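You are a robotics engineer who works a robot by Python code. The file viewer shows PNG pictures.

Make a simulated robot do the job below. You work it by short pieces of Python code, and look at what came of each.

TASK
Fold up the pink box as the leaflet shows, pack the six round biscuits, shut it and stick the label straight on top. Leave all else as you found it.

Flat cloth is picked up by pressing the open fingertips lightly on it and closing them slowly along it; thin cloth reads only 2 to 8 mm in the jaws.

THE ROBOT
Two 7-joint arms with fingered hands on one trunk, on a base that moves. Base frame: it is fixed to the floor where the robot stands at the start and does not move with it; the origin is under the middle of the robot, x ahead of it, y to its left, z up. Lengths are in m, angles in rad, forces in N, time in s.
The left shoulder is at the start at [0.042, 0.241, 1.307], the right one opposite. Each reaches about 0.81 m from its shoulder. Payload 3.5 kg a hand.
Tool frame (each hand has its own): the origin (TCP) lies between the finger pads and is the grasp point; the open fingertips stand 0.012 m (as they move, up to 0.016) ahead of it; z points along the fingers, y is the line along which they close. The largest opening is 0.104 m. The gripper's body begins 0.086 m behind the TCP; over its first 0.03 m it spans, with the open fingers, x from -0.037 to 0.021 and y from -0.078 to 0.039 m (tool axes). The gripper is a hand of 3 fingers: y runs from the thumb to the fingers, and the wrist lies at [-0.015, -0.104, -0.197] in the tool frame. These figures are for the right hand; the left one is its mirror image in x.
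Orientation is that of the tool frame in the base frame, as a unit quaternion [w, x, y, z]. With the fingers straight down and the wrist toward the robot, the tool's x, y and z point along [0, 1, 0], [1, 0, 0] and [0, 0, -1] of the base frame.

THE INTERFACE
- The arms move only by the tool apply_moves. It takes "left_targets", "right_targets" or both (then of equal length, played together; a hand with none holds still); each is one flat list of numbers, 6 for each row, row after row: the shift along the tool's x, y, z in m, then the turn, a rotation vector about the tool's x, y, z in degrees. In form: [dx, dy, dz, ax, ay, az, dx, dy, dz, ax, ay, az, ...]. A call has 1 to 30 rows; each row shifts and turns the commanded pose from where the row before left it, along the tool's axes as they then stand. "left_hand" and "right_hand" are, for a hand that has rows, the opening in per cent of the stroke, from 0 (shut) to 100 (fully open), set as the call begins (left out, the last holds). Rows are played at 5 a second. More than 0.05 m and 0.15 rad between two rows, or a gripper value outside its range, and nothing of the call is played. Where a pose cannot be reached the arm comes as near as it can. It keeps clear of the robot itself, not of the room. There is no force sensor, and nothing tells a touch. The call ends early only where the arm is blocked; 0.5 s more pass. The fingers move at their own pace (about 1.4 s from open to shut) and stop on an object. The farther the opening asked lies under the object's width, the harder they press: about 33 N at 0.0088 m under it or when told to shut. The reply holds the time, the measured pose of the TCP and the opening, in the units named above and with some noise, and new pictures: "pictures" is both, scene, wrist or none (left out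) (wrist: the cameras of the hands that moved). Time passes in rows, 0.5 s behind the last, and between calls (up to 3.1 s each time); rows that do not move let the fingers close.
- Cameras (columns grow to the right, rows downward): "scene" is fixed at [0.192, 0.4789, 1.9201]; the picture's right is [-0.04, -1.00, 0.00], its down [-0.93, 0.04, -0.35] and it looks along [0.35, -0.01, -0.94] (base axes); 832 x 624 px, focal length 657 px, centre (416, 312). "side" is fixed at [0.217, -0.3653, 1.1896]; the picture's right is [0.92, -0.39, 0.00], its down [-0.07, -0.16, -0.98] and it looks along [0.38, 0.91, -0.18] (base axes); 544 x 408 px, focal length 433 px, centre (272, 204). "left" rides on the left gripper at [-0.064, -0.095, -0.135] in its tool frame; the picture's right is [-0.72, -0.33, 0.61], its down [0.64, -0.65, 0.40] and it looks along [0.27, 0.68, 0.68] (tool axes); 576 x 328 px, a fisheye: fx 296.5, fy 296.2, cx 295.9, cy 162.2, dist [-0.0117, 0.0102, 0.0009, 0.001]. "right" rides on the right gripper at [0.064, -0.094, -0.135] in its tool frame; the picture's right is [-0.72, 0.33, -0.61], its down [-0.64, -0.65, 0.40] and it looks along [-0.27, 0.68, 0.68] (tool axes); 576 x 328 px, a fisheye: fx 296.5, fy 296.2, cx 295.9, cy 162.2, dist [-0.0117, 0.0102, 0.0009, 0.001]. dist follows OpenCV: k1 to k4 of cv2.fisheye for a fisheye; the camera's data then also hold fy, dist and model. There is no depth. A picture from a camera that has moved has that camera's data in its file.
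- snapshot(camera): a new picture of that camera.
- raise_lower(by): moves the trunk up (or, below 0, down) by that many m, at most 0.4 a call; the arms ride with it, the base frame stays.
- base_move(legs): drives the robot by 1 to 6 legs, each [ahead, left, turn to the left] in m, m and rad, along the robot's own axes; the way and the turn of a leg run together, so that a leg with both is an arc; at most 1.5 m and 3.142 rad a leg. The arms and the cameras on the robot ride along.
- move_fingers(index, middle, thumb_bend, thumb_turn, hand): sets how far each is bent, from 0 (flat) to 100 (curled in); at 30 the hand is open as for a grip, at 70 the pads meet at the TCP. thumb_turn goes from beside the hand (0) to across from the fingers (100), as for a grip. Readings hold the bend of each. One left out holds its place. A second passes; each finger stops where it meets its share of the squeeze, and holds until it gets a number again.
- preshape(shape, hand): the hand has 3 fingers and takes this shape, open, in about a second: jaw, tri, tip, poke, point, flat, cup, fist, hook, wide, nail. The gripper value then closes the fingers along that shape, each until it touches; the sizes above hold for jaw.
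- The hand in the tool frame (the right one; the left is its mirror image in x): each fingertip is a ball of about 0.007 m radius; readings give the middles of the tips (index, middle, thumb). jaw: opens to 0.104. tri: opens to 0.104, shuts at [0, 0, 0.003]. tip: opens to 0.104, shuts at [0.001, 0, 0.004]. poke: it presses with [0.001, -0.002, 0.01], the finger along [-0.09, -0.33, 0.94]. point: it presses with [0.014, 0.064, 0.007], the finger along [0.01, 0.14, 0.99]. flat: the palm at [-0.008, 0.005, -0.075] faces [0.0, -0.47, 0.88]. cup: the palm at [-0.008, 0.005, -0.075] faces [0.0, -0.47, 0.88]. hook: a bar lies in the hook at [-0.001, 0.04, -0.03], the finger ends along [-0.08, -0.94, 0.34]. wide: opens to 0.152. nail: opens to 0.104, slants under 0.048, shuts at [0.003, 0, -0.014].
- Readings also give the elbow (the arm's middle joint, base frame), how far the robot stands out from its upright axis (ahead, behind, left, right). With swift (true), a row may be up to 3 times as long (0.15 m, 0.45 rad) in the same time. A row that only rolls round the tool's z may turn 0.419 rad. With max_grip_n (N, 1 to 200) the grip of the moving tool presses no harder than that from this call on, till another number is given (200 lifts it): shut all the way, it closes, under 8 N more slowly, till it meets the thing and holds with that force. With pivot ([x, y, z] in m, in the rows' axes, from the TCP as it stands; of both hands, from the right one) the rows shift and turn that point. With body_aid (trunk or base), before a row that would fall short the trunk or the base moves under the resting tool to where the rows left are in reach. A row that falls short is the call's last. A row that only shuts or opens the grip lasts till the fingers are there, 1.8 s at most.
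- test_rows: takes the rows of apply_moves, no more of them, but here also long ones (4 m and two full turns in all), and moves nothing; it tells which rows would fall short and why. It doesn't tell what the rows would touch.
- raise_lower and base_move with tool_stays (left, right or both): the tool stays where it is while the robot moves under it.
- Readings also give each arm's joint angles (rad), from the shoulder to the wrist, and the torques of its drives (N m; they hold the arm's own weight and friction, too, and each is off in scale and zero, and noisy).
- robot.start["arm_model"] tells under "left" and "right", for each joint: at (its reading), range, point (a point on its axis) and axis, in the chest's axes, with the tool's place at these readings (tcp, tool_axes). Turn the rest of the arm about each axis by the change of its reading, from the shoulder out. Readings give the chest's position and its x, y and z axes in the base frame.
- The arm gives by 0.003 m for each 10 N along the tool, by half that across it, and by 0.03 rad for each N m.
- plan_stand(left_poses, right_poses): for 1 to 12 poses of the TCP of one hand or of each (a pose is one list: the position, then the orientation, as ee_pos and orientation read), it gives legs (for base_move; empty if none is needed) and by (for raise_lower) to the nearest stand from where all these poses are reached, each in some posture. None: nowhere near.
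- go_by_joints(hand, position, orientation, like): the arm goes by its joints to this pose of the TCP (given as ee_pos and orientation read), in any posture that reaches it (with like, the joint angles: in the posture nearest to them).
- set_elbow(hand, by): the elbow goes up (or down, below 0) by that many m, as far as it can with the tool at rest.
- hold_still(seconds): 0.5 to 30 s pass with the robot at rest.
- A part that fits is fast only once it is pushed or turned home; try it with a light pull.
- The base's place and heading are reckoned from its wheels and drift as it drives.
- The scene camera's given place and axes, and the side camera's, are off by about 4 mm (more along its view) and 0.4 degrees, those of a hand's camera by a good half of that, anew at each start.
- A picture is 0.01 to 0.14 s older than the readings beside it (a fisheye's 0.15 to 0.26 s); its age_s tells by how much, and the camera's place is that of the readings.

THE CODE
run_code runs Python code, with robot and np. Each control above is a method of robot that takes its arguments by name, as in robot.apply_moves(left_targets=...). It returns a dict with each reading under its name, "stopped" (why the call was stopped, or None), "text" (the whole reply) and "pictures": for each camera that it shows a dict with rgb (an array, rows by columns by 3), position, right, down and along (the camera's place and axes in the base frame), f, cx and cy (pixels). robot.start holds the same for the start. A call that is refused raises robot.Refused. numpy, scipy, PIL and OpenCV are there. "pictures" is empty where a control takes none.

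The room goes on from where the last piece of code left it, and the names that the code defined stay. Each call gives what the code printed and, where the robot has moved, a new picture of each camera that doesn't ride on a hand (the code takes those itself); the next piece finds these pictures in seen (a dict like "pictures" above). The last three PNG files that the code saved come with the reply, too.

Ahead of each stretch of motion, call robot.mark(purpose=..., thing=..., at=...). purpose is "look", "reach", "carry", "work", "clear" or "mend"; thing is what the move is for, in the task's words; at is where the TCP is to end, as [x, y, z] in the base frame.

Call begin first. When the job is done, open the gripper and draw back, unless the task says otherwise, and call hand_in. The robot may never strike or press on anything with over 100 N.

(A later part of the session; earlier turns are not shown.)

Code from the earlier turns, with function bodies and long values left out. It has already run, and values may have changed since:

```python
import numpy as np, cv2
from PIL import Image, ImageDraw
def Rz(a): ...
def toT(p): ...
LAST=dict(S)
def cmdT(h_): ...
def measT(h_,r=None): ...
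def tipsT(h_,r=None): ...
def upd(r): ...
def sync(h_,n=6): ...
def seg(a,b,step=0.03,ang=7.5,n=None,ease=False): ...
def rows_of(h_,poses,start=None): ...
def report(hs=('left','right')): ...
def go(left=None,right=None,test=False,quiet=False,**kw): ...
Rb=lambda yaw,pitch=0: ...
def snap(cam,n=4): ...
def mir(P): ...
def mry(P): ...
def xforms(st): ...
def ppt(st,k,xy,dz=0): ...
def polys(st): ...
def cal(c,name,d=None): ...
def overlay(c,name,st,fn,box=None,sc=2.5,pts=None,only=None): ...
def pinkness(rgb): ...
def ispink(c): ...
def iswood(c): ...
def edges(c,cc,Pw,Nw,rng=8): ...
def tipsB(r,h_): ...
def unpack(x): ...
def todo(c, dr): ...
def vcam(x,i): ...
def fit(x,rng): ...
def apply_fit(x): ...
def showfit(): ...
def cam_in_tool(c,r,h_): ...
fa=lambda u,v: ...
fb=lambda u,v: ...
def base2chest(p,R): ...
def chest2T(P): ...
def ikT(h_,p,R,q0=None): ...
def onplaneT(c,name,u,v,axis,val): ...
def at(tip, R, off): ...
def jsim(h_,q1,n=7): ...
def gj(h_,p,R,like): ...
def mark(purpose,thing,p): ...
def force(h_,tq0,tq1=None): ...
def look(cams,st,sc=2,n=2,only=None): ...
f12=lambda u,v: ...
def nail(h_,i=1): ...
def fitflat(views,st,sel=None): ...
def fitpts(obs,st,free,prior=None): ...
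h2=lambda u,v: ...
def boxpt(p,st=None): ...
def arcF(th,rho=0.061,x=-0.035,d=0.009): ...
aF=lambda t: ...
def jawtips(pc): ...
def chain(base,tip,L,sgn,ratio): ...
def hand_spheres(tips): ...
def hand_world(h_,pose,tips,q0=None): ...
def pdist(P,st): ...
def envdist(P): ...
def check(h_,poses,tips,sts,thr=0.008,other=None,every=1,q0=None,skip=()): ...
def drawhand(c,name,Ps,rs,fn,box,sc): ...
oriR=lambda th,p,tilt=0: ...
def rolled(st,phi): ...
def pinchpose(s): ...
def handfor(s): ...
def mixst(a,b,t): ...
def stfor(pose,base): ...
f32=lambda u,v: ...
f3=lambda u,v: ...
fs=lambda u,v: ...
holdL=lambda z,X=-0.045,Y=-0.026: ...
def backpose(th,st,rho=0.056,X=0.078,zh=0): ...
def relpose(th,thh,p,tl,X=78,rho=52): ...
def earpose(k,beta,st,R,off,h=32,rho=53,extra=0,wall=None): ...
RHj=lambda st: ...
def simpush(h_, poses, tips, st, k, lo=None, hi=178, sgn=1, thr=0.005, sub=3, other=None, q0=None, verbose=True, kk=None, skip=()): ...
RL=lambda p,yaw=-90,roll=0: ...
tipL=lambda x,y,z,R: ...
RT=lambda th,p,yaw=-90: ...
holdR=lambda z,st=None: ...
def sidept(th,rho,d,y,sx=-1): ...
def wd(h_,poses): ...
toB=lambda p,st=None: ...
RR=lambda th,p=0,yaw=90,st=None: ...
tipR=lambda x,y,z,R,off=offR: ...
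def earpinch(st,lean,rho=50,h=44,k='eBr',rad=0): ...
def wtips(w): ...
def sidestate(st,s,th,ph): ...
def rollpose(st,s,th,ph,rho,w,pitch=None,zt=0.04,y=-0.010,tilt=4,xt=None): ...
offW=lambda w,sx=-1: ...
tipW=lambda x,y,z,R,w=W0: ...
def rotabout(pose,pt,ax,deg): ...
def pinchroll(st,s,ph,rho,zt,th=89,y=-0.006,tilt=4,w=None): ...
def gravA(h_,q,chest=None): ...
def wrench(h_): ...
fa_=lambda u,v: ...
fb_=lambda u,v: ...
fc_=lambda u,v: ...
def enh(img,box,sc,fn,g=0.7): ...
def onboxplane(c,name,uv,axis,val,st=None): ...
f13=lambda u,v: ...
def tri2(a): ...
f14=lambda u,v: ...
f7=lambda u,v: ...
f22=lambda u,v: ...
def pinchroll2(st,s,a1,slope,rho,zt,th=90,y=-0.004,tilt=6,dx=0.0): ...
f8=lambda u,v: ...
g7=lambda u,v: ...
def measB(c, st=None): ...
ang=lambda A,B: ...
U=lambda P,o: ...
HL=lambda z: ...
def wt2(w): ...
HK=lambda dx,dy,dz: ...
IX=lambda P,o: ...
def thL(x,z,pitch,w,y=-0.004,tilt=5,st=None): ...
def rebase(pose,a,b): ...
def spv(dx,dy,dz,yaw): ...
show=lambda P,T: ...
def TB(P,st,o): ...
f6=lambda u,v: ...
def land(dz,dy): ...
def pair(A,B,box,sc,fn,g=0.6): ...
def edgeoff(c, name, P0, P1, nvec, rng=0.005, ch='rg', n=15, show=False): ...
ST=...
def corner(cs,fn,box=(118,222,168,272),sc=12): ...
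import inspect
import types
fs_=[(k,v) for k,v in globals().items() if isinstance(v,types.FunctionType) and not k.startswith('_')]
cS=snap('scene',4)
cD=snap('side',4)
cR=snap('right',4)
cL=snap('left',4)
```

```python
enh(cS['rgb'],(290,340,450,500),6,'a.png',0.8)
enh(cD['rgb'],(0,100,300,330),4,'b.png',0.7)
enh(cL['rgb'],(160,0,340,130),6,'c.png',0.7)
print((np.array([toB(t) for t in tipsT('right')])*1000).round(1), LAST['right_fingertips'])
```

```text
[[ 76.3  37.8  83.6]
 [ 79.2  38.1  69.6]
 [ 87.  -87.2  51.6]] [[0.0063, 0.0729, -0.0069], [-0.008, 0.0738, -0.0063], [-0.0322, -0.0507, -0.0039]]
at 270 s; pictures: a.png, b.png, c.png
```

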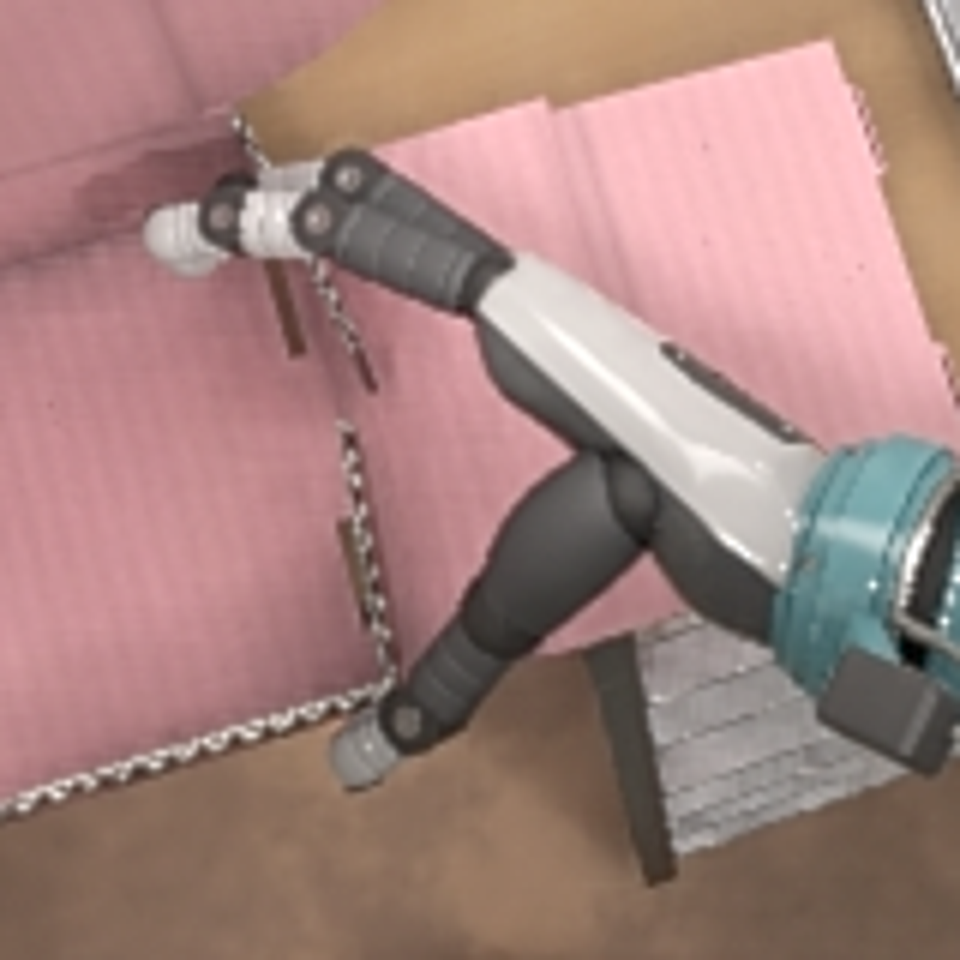

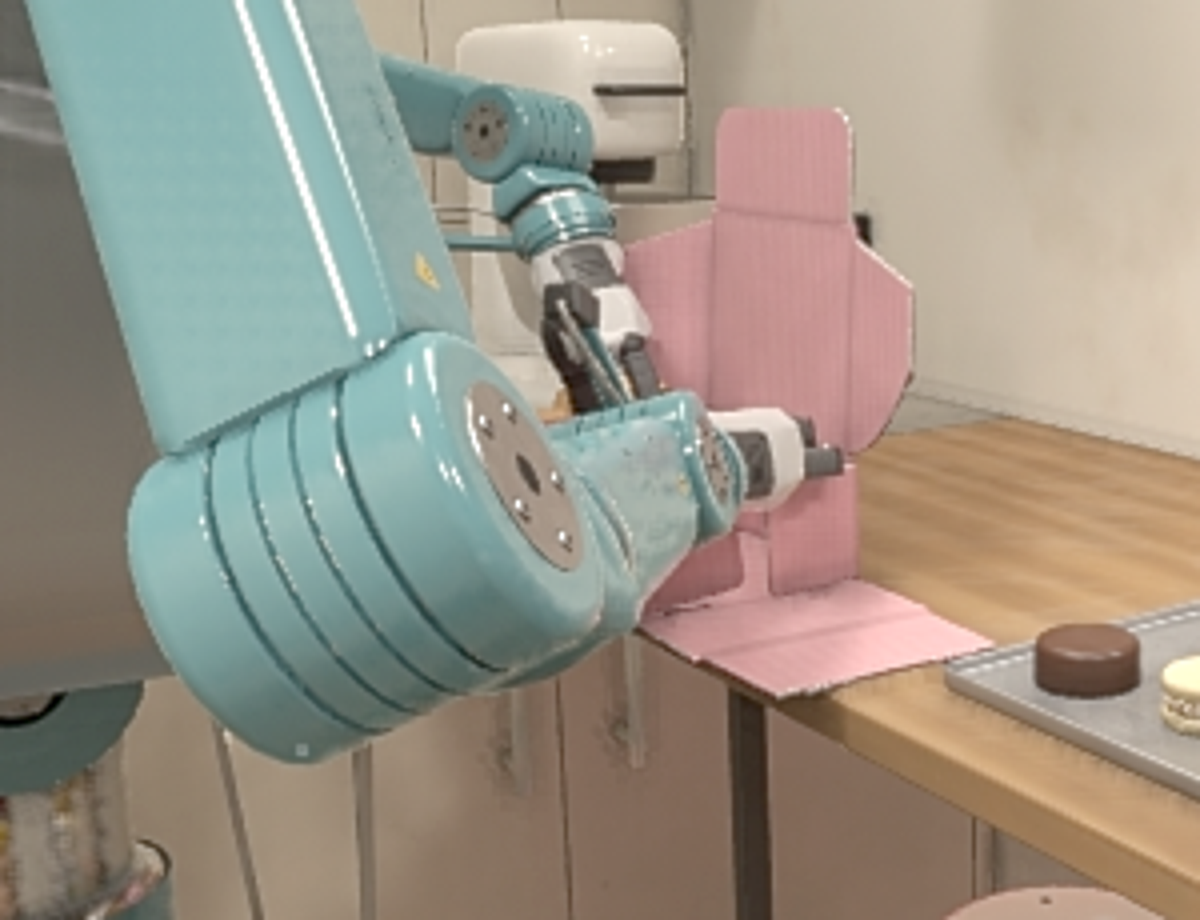

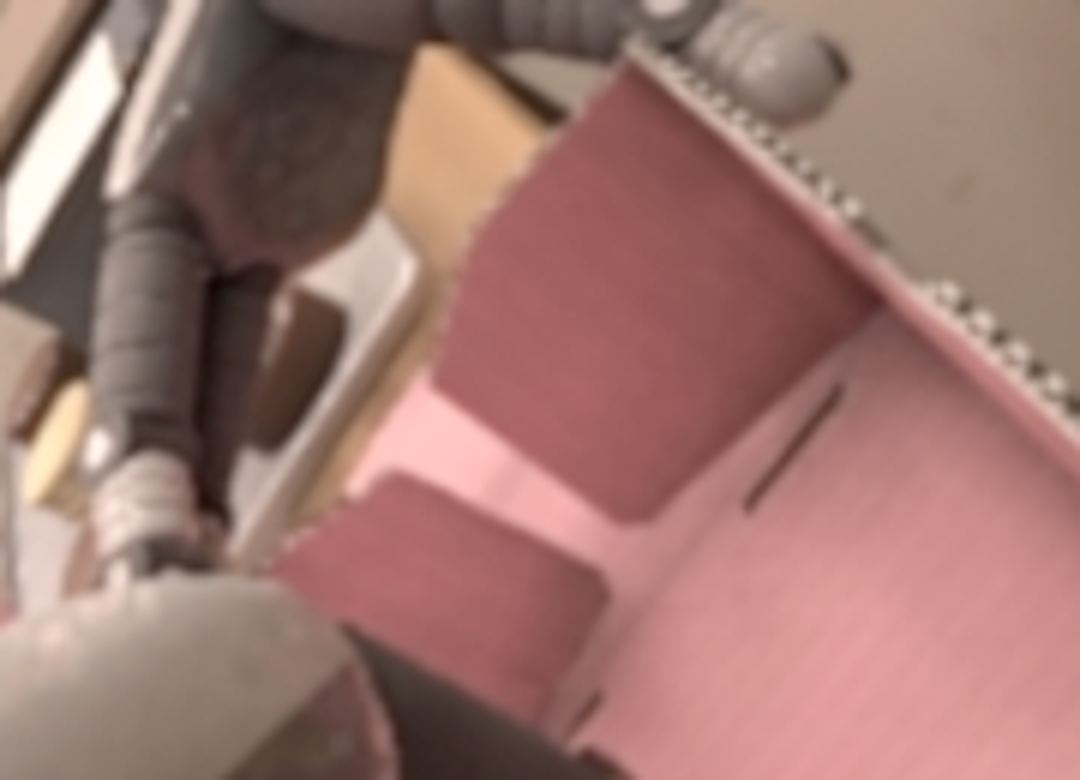

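```python
print(toT(cL['position']),toT(cR['position']),toT(cD['position']))
def multi(c,name,sts,box,sc,fn,only=None,g=0.7):
    cc=dict(c);cc['rgb']=(255*(c['rgb']/255.)**g).astype(np.uint8)
    ims=[np.array(overlay(cc,name,s,None,box,sc,only=only)) for s in sts]
    Image.fromarray(np.hstack(ims)).save(fn)
sA=dict(ST,F=84);sB=dict(ST,F=90)
multi(cL,'left',[None,sA,sB],(355,110,475,220),4.5,'a.png',only=['F','Ol','Rl','Il','base','eFl'])
multi(cL,'left',[None,sA,sB],(200,0,330,130),4,'b.png',only=['F','eFr','eBr','base'])
multi(cD,'side',[None,sA,sB],(150,205,230,265),7,'c.png',only=['F','eFr','eBr','base','B'])
```

```text
[-0.1549 -0.1856  0.1782] [ 0.2056 -0.2363  0.1781] [ 0.9723 -0.569   0.2774]
at 270 s; pictures: a.png, b.png, c.png
```

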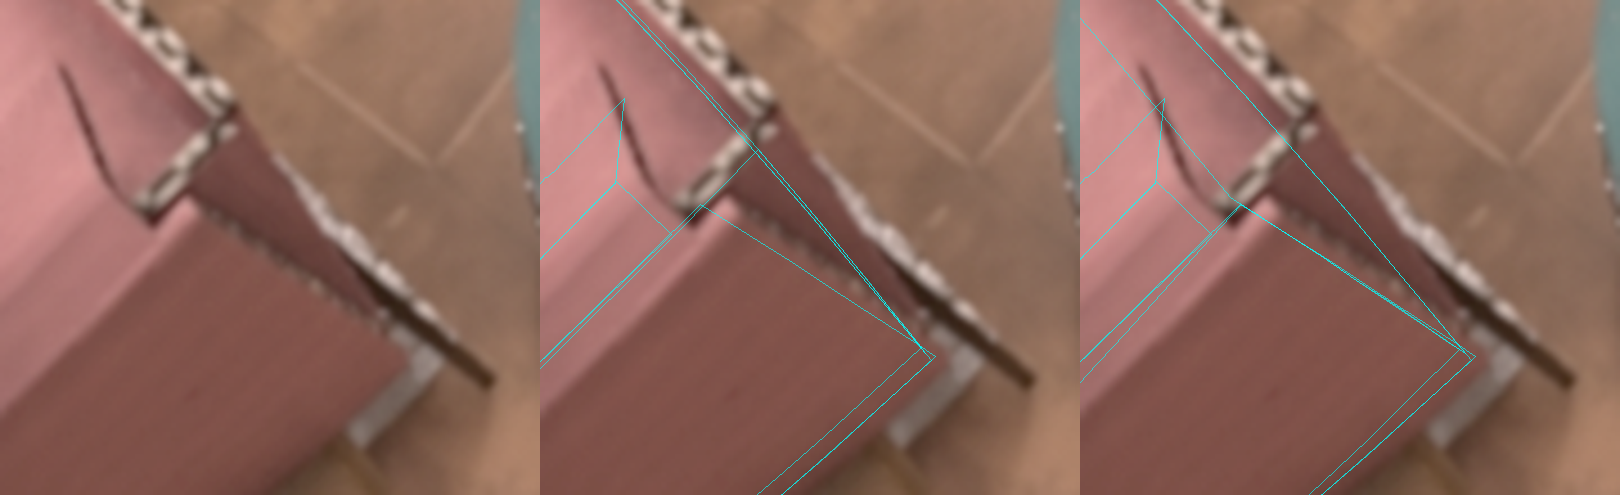

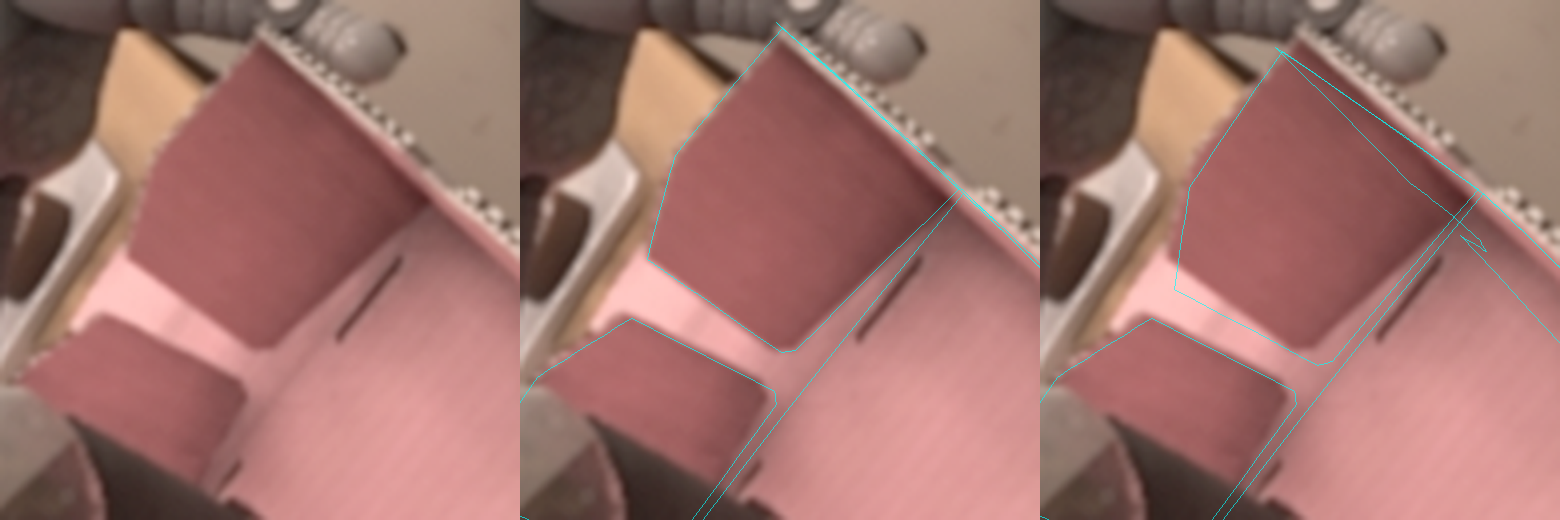

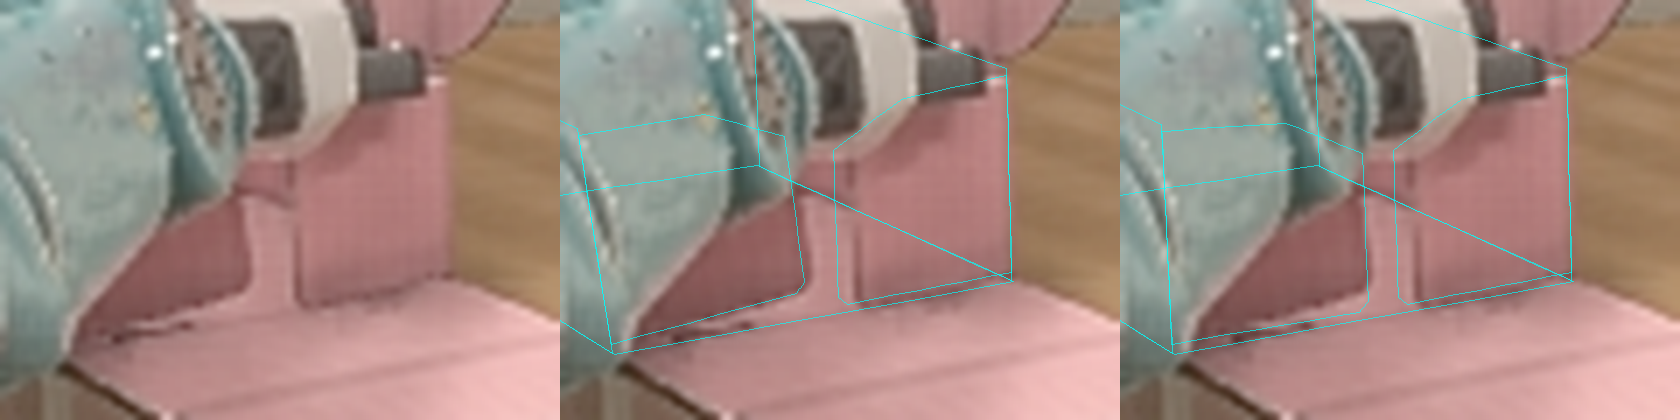

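```python
p,R=cmdT('right')
RB=Rz(ST['yaw'])
tgt=p+RB@np.array([0,0.006,0])
mark('work','front wall of the pink box',tgt)
go(right=seg((p,R),(tgt,R),n=2))
print(wrench('right')[0],LAST['right_fingertips'])
cS=snap('scene',4);cD=snap('side',4);cR=snap('right',4);cL=snap('left',4)
sA=dict(ST,F=84,B=86);sB=dict(ST,F=90)
multi(cL,'left',[None,sA,sB],(355,110,475,220),4.5,'a.png',only=['F','Ol','Rl','Il','base','eFl'])
multi(cL,'left',[None,sA,sB],(200,0,330,130),4,'b.png',only=['F','eFr','eBr','base'])
multi(cD,'side',[None,sA,sB],(150,205,230,265),7,'c.png',only=['F','eFr','eBr','base','B'])
```

```text
right tcp [  90.7 -138.9   77.6] err [-2.2  0.2  2.8] rot [ 1.5 -0.2 -0.2] w 0.1162 fingers [22.0, 22.0, 12.0, 100.0]
   tips [[97.5, -65.9, 81.8], [100.4, -65.7, 67.8], [102.9, -193.1, 49.0]] q [0.0, 0.77, -0.79, 2.14, 0.2, -0.17, 1.72] elb [499.0, -419.0, 162.0]
[-0.7  1.6 -8.4] [[0.0063, 0.0729, -0.0069], [-0.008, 0.0738, -0.0063], [-0.0335, -0.0524, -0.0053]]
at 271 s; pictures: scene, side, a.png, b.png, c.png
```

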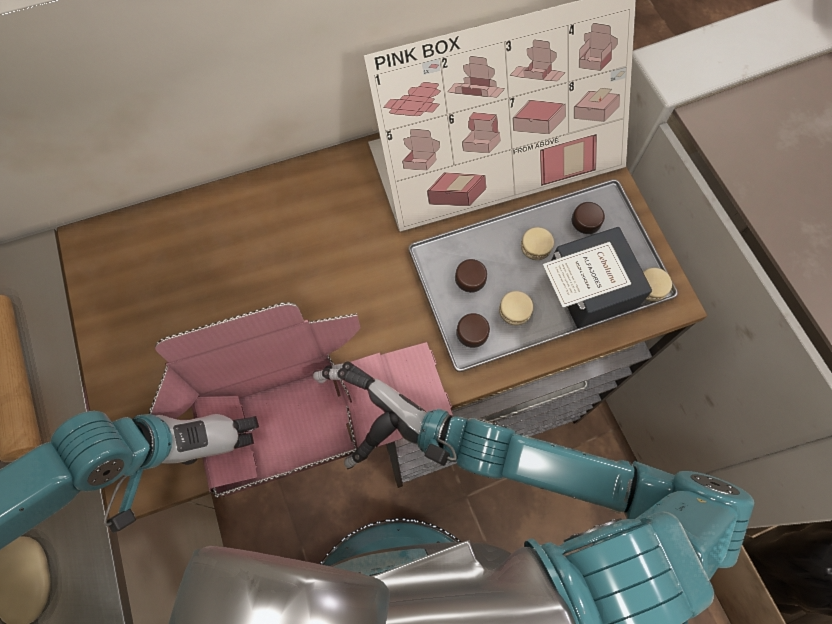

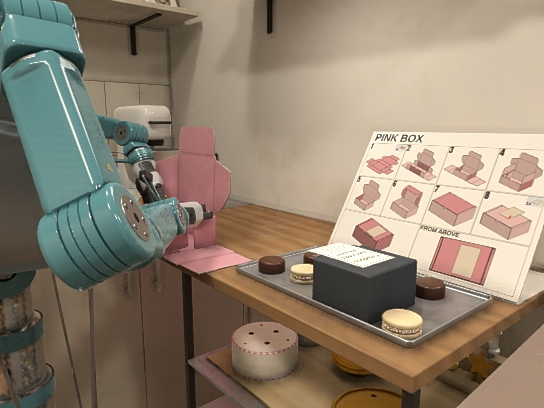

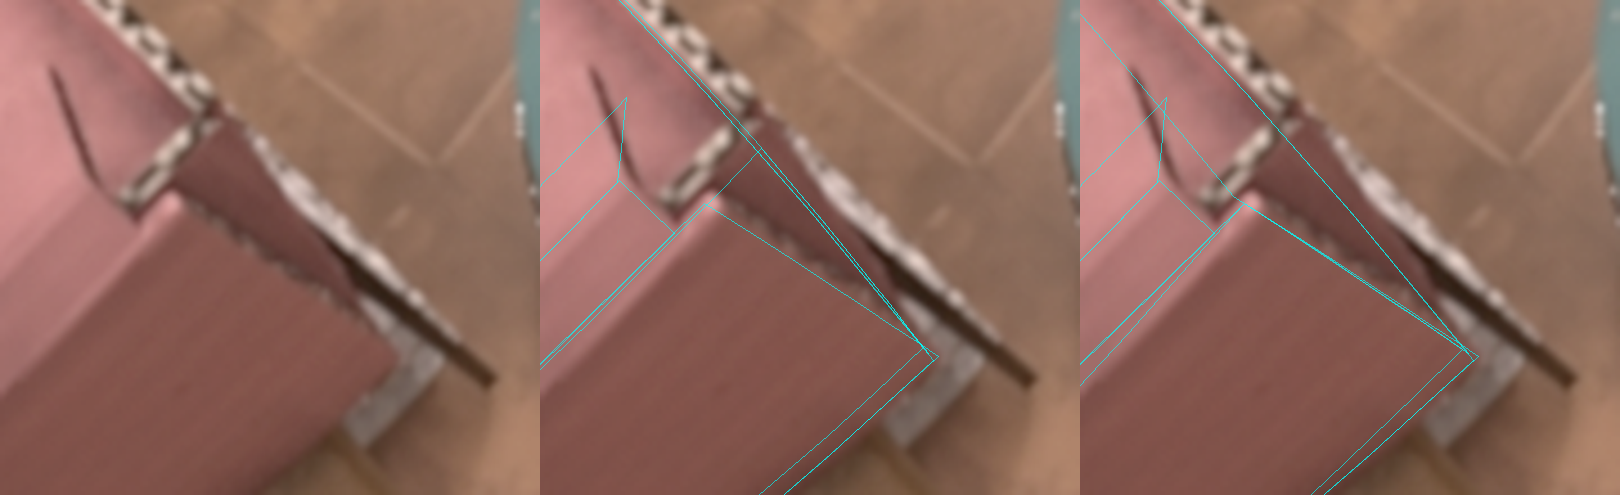

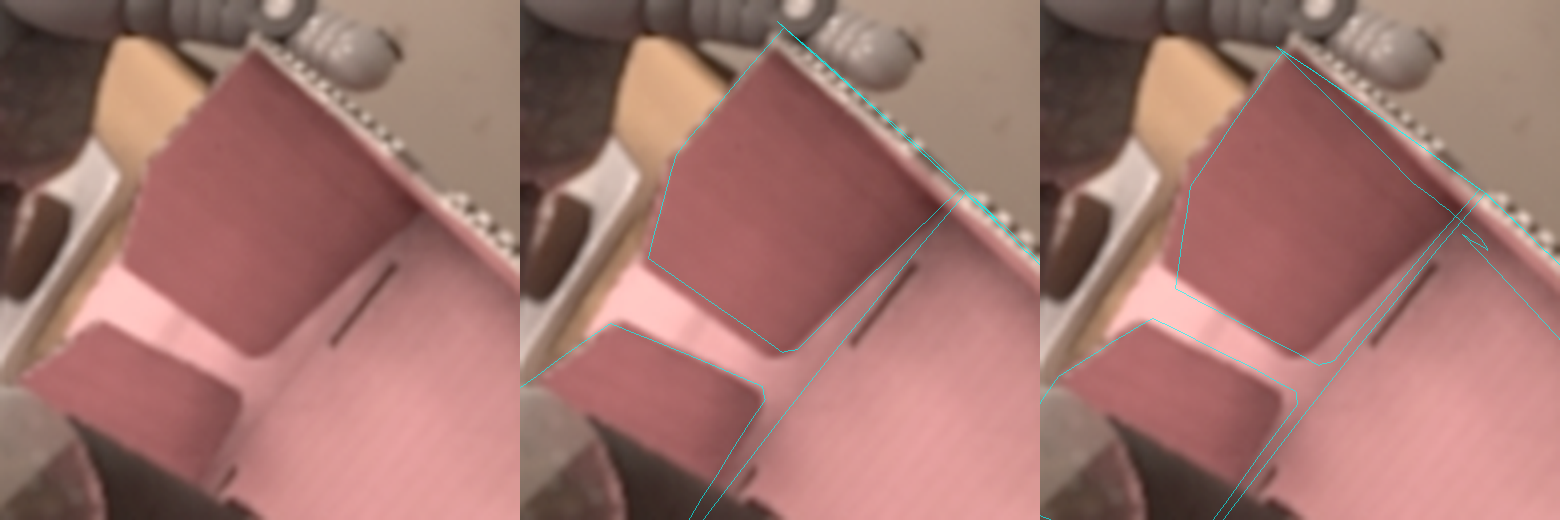

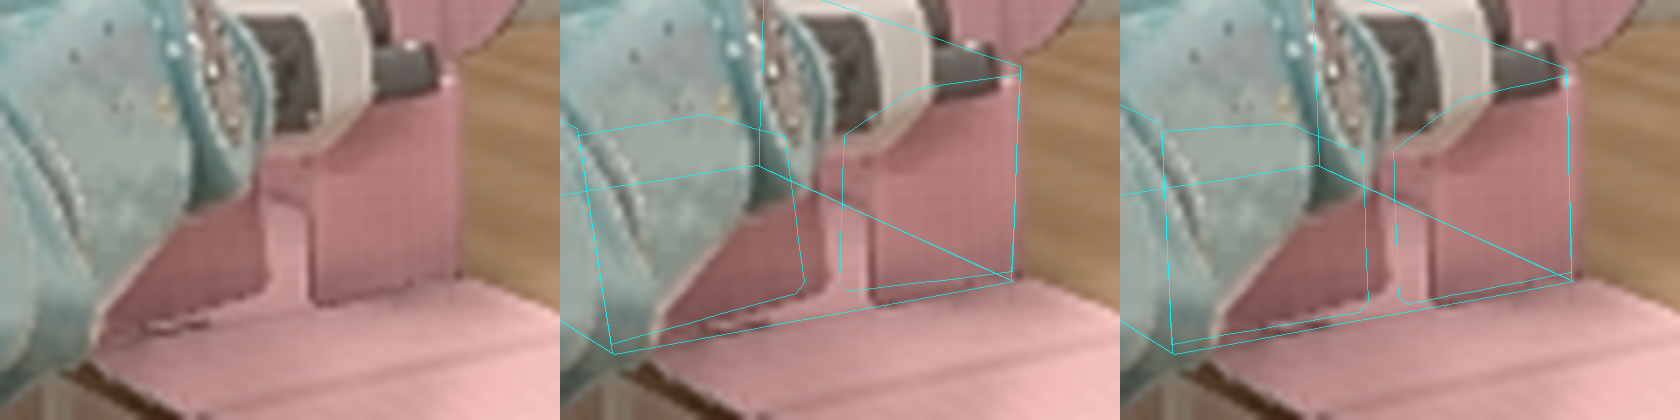

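```python
p,R=cmdT('right')
mark('work','front wall of the pink box',p)
go(right=[(p,R)]*2,max_grip_n=200)
print(wrench('right')[0],LAST['right_fingertips'])
def views3():
    global cS,cD,cR,cL
    cS=snap('scene',4);cD=snap('side',4);cR=snap('right',4);cL=snap('left',4)
views3()
ST.update(y=-103,yaw=-1.8)
sA=dict(ST,F=84,B=90);sB=dict(ST,F=90)
multi(cL,'left',[None,sA,sB],(355,110,475,220),4.5,'a.png',only=['F','Ol','Rl','Il','base','eFl'])
multi(cL,'left',[None,sA,sB],(200,0,330,130),4,'b.png',only=['F','eFr','eBr','base'])
multi(cD,'side',[None,sA,sB],(150,205,230,265),7,'c.png',only=['F','eFr','eBr','base','B'])
```

```text
right tcp [  90.7 -138.8   77.7] err [-2.3  0.3  2.9] rot [ 1.5 -0.1 -0.1] w 0.1162 fingers [22.0, 22.0, 12.0, 100.0]
   tips [[97.4, -65.7, 81.9], [100.3, -65.6, 67.8], [102.8, -193.0, 49.1]] q [0.0, 0.77, -0.79, 2.14, 0.21, -0.17, 1.72] elb [499.0, -419.0, 162.0]
[-2.6  2.8 -8.9] [[0.0063, 0.0729, -0.0069], [-0.008, 0.0738, -0.0063], [-0.0335, -0.0524, -0.0053]]
at 271 s; pictures: scene, side, a.png, b.png, c.png
```

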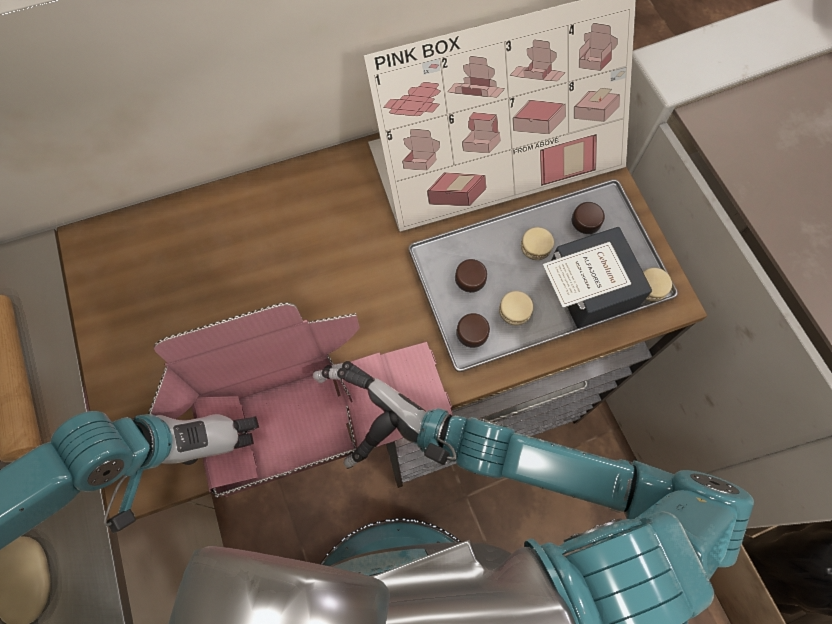

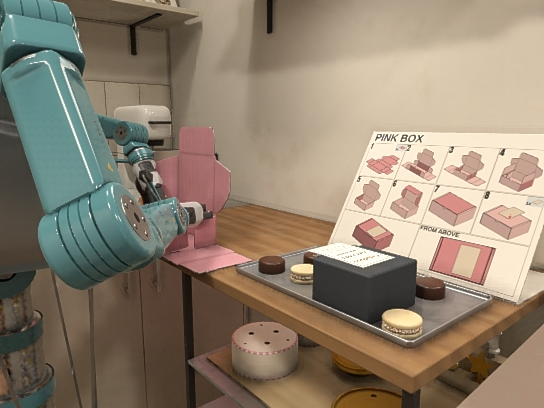

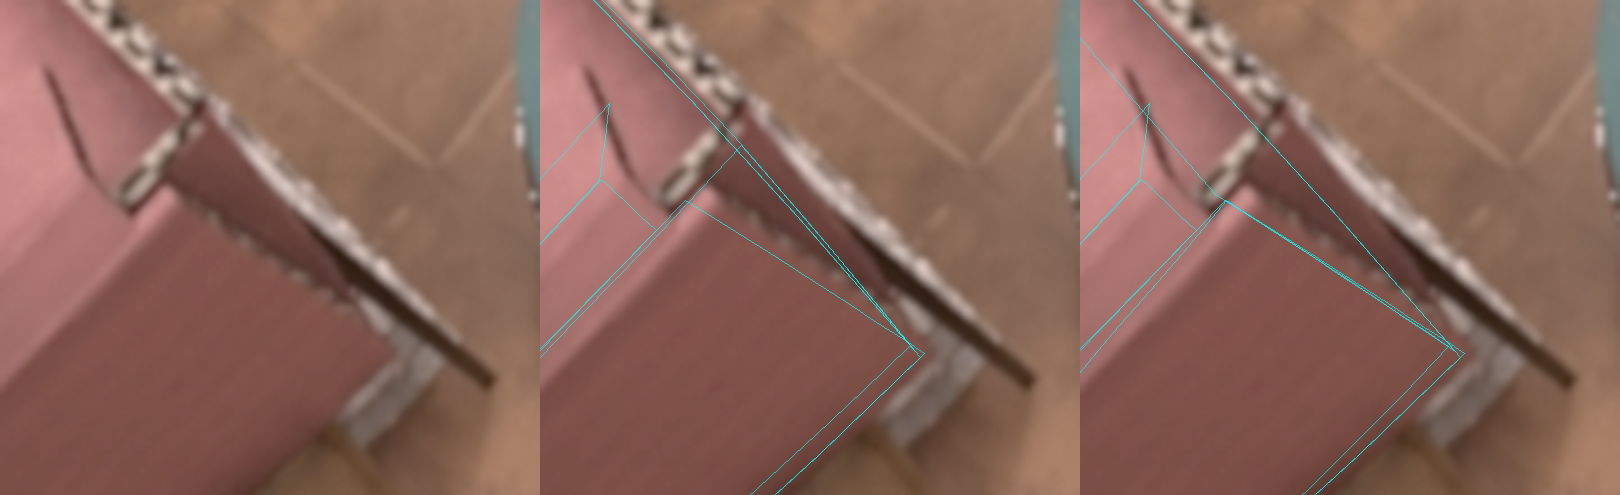

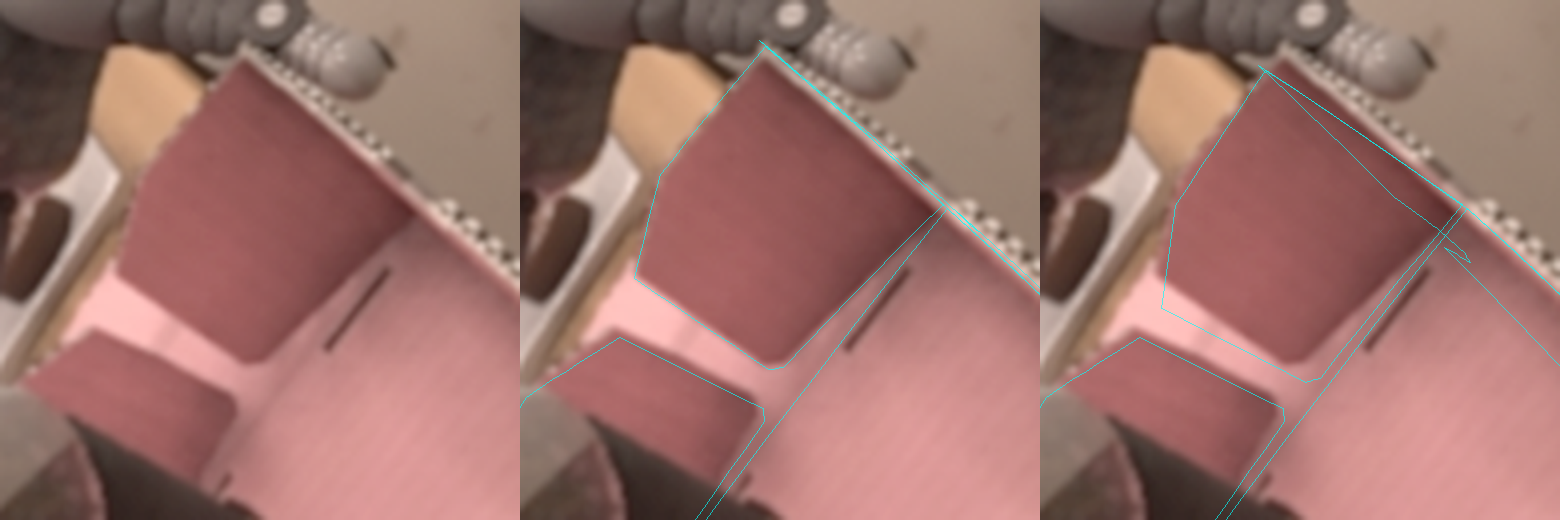

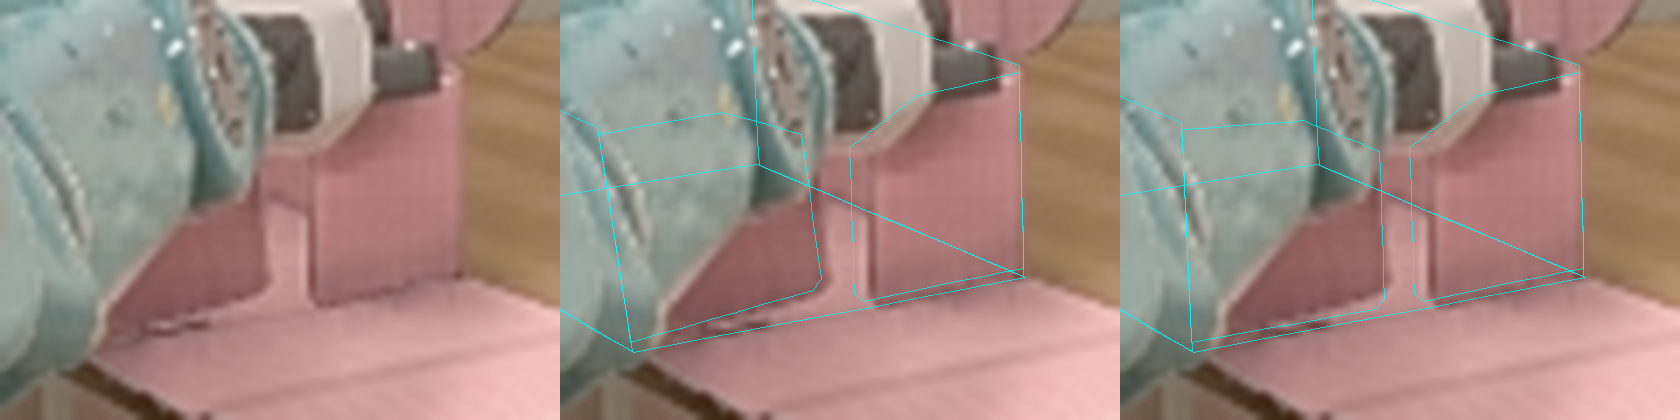

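```python
cR=snap('right',8)
enh(cR['rgb'],(135,225,255,325),9,'a.png',0.55)
enh(cS['rgb'],(180,380,280,505),8,'b.png',0.7)
multi(cR,'right',[dict(ST,F=84)],(135,225,255,325),9,'c.png',only=['F','Ol','Rl','Il','base','eFl'],g=0.55)
```

```text
at 271 s; pictures: a.png, b.png, c.png
```

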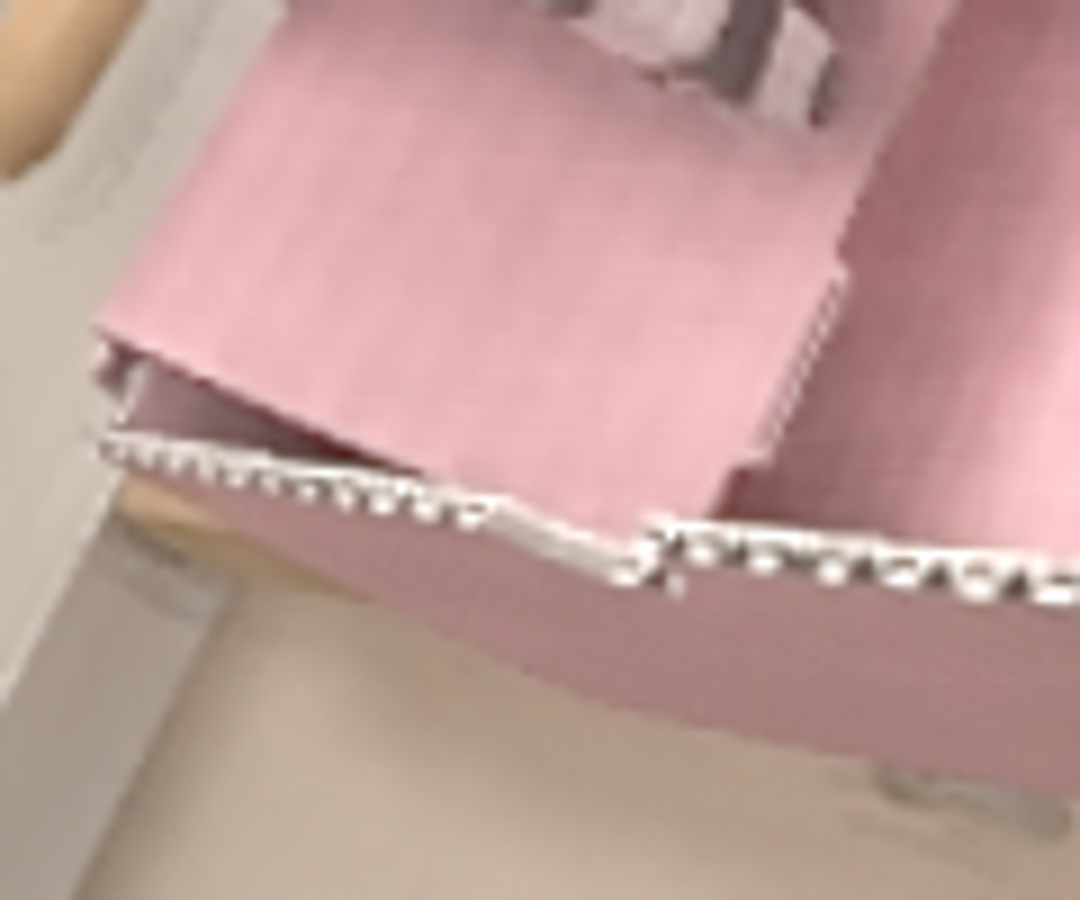

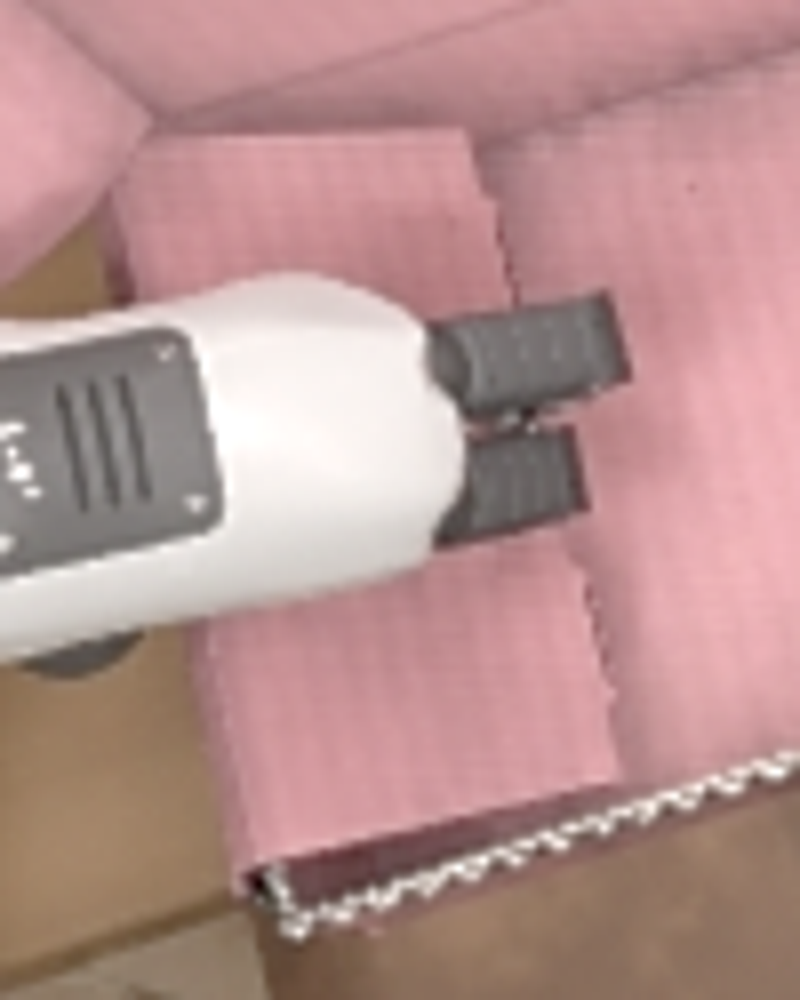

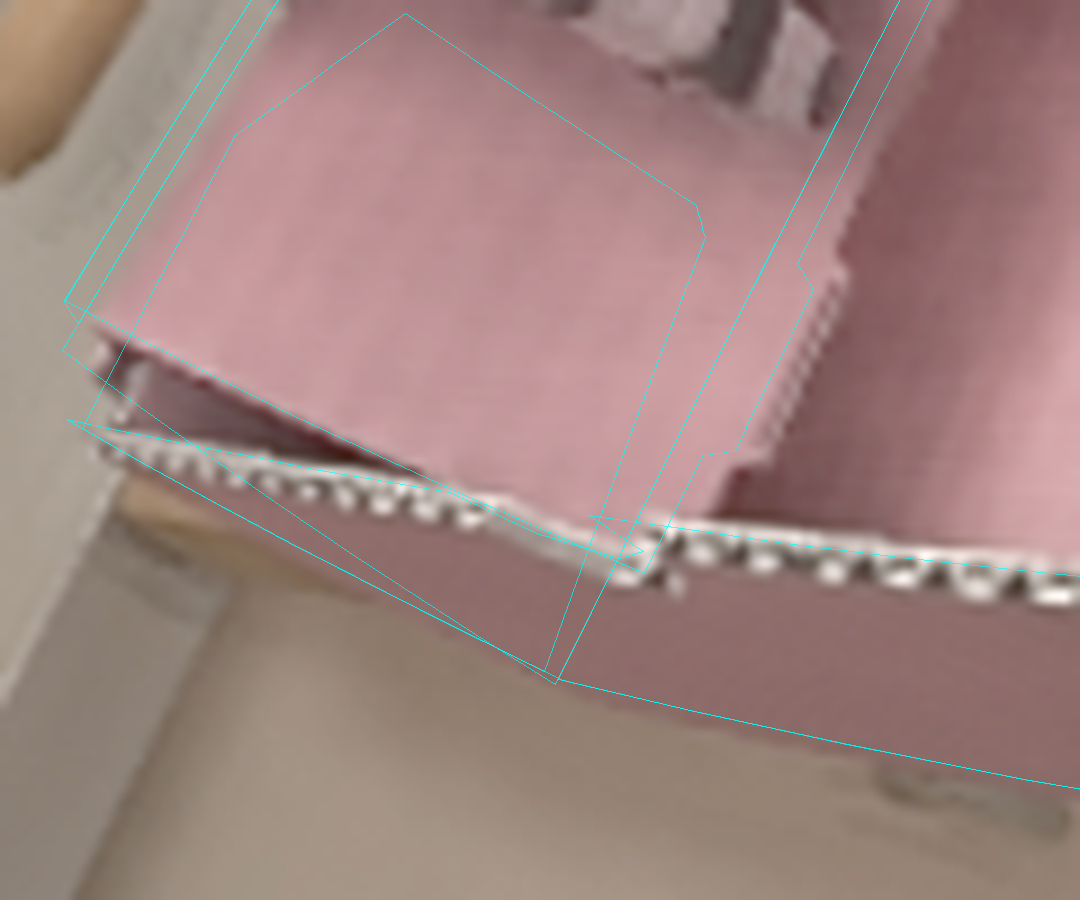

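```python
mark('work','front wall of the pink box',cmdT('right')[0])
r=upd(robot.move_fingers(hand='right',thumb_bend=20));print(r['text'][:900])
report(('right',));print(wrench('right')[0],LAST['right_fingertips'])
views3()
sA=dict(ST,F=84,B=90);sB=dict(ST,F=90)
multi(cL,'left',[None,sA,sB],(355,110,475,220),4.5,'a.png',only=['F','Ol','Rl','Il','base','eFl'])
multi(cL,'left',[None,sA,sB],(200,0,330,130),4,'b.png',only=['F','eFr','eBr','base'])
multi(cD,'side',[None,sA,sB],(150,205,230,265),7,'c.png',only=['F','eFr','eBr','base','B'])
```

```text
clock: 272.1
left_ee_pos: [0.3659, 0.7595, 0.9627]
left_orientation: [-0.036, 0.989, 0.119, 0.074]
left_grip_width: 0.0456
left_shape: wide
left_bend: [52.0, 52.0, 53.0, 100.0]
left_fingertips: [[-0.0052, 0.0301, 0.004], [0.0115, 0.0304, 0.0044], [-0.0005, -0.0311, 0.0027]]
left_joint angles: [1.271, 0.93, -1.648, 2.093, 1.353, -0.771, -0.546]
left_joint torques: [9.62, 1.43, 5.91, 1.79, 0.18, 0.61, 0.08]
left_elbow: [0.1403, 1.045, 1.2338]
right_ee_pos: [0.3771, 0.6026, 0.9899]
right_orientation: [-0.5, 0.49, 0.618, 0.357]
right_grip_width: 0.1248
right_shape: fingers
right_bend: [22.0, 22.0, 15.0, 100.0]
right_fingertips: [[0.0063, 0.0729, -0.0069], [-0.008, 0.0738, -0.0063], [-0.032, -0.0606, -0.008]]
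right_joint angles: [0.002, 0.764, -0.792, 2.138, 0.204, -0.169, 1.721]
right_joint torques: [1.3, 3.93, 2.49, 1.18, 0.39, -0.99, 0.18]
right_elbow: [0.2243, 0.1306, 1.0742]
trunk travel
right tcp [  90.8 -138.5   77.7] err [-2.2  0.6  2.9] rot [ 1.5 -0.2 -0.2] w 0.1248 fingers [22.0, 22.0, 15.0, 100.0]
   tips [[97.5, -65.5, 81.9], [100.5, -65.3, 67.9], [105.0, -200.8, 51.6]] q [0.0, 0.76, -0.79, 2.14, 0.2, -0.17, 1.72] elb [499.0, -420.0, 162.0]
[-2.2  2.6 -8.9] [[0.0063, 0.0729, -0.0069], [-0.008, 0.0738, -0.0063], [-0.032, -0.0606, -0.008]]
at 272 s; pictures: scene, side, a.png, b.png, c.png
```

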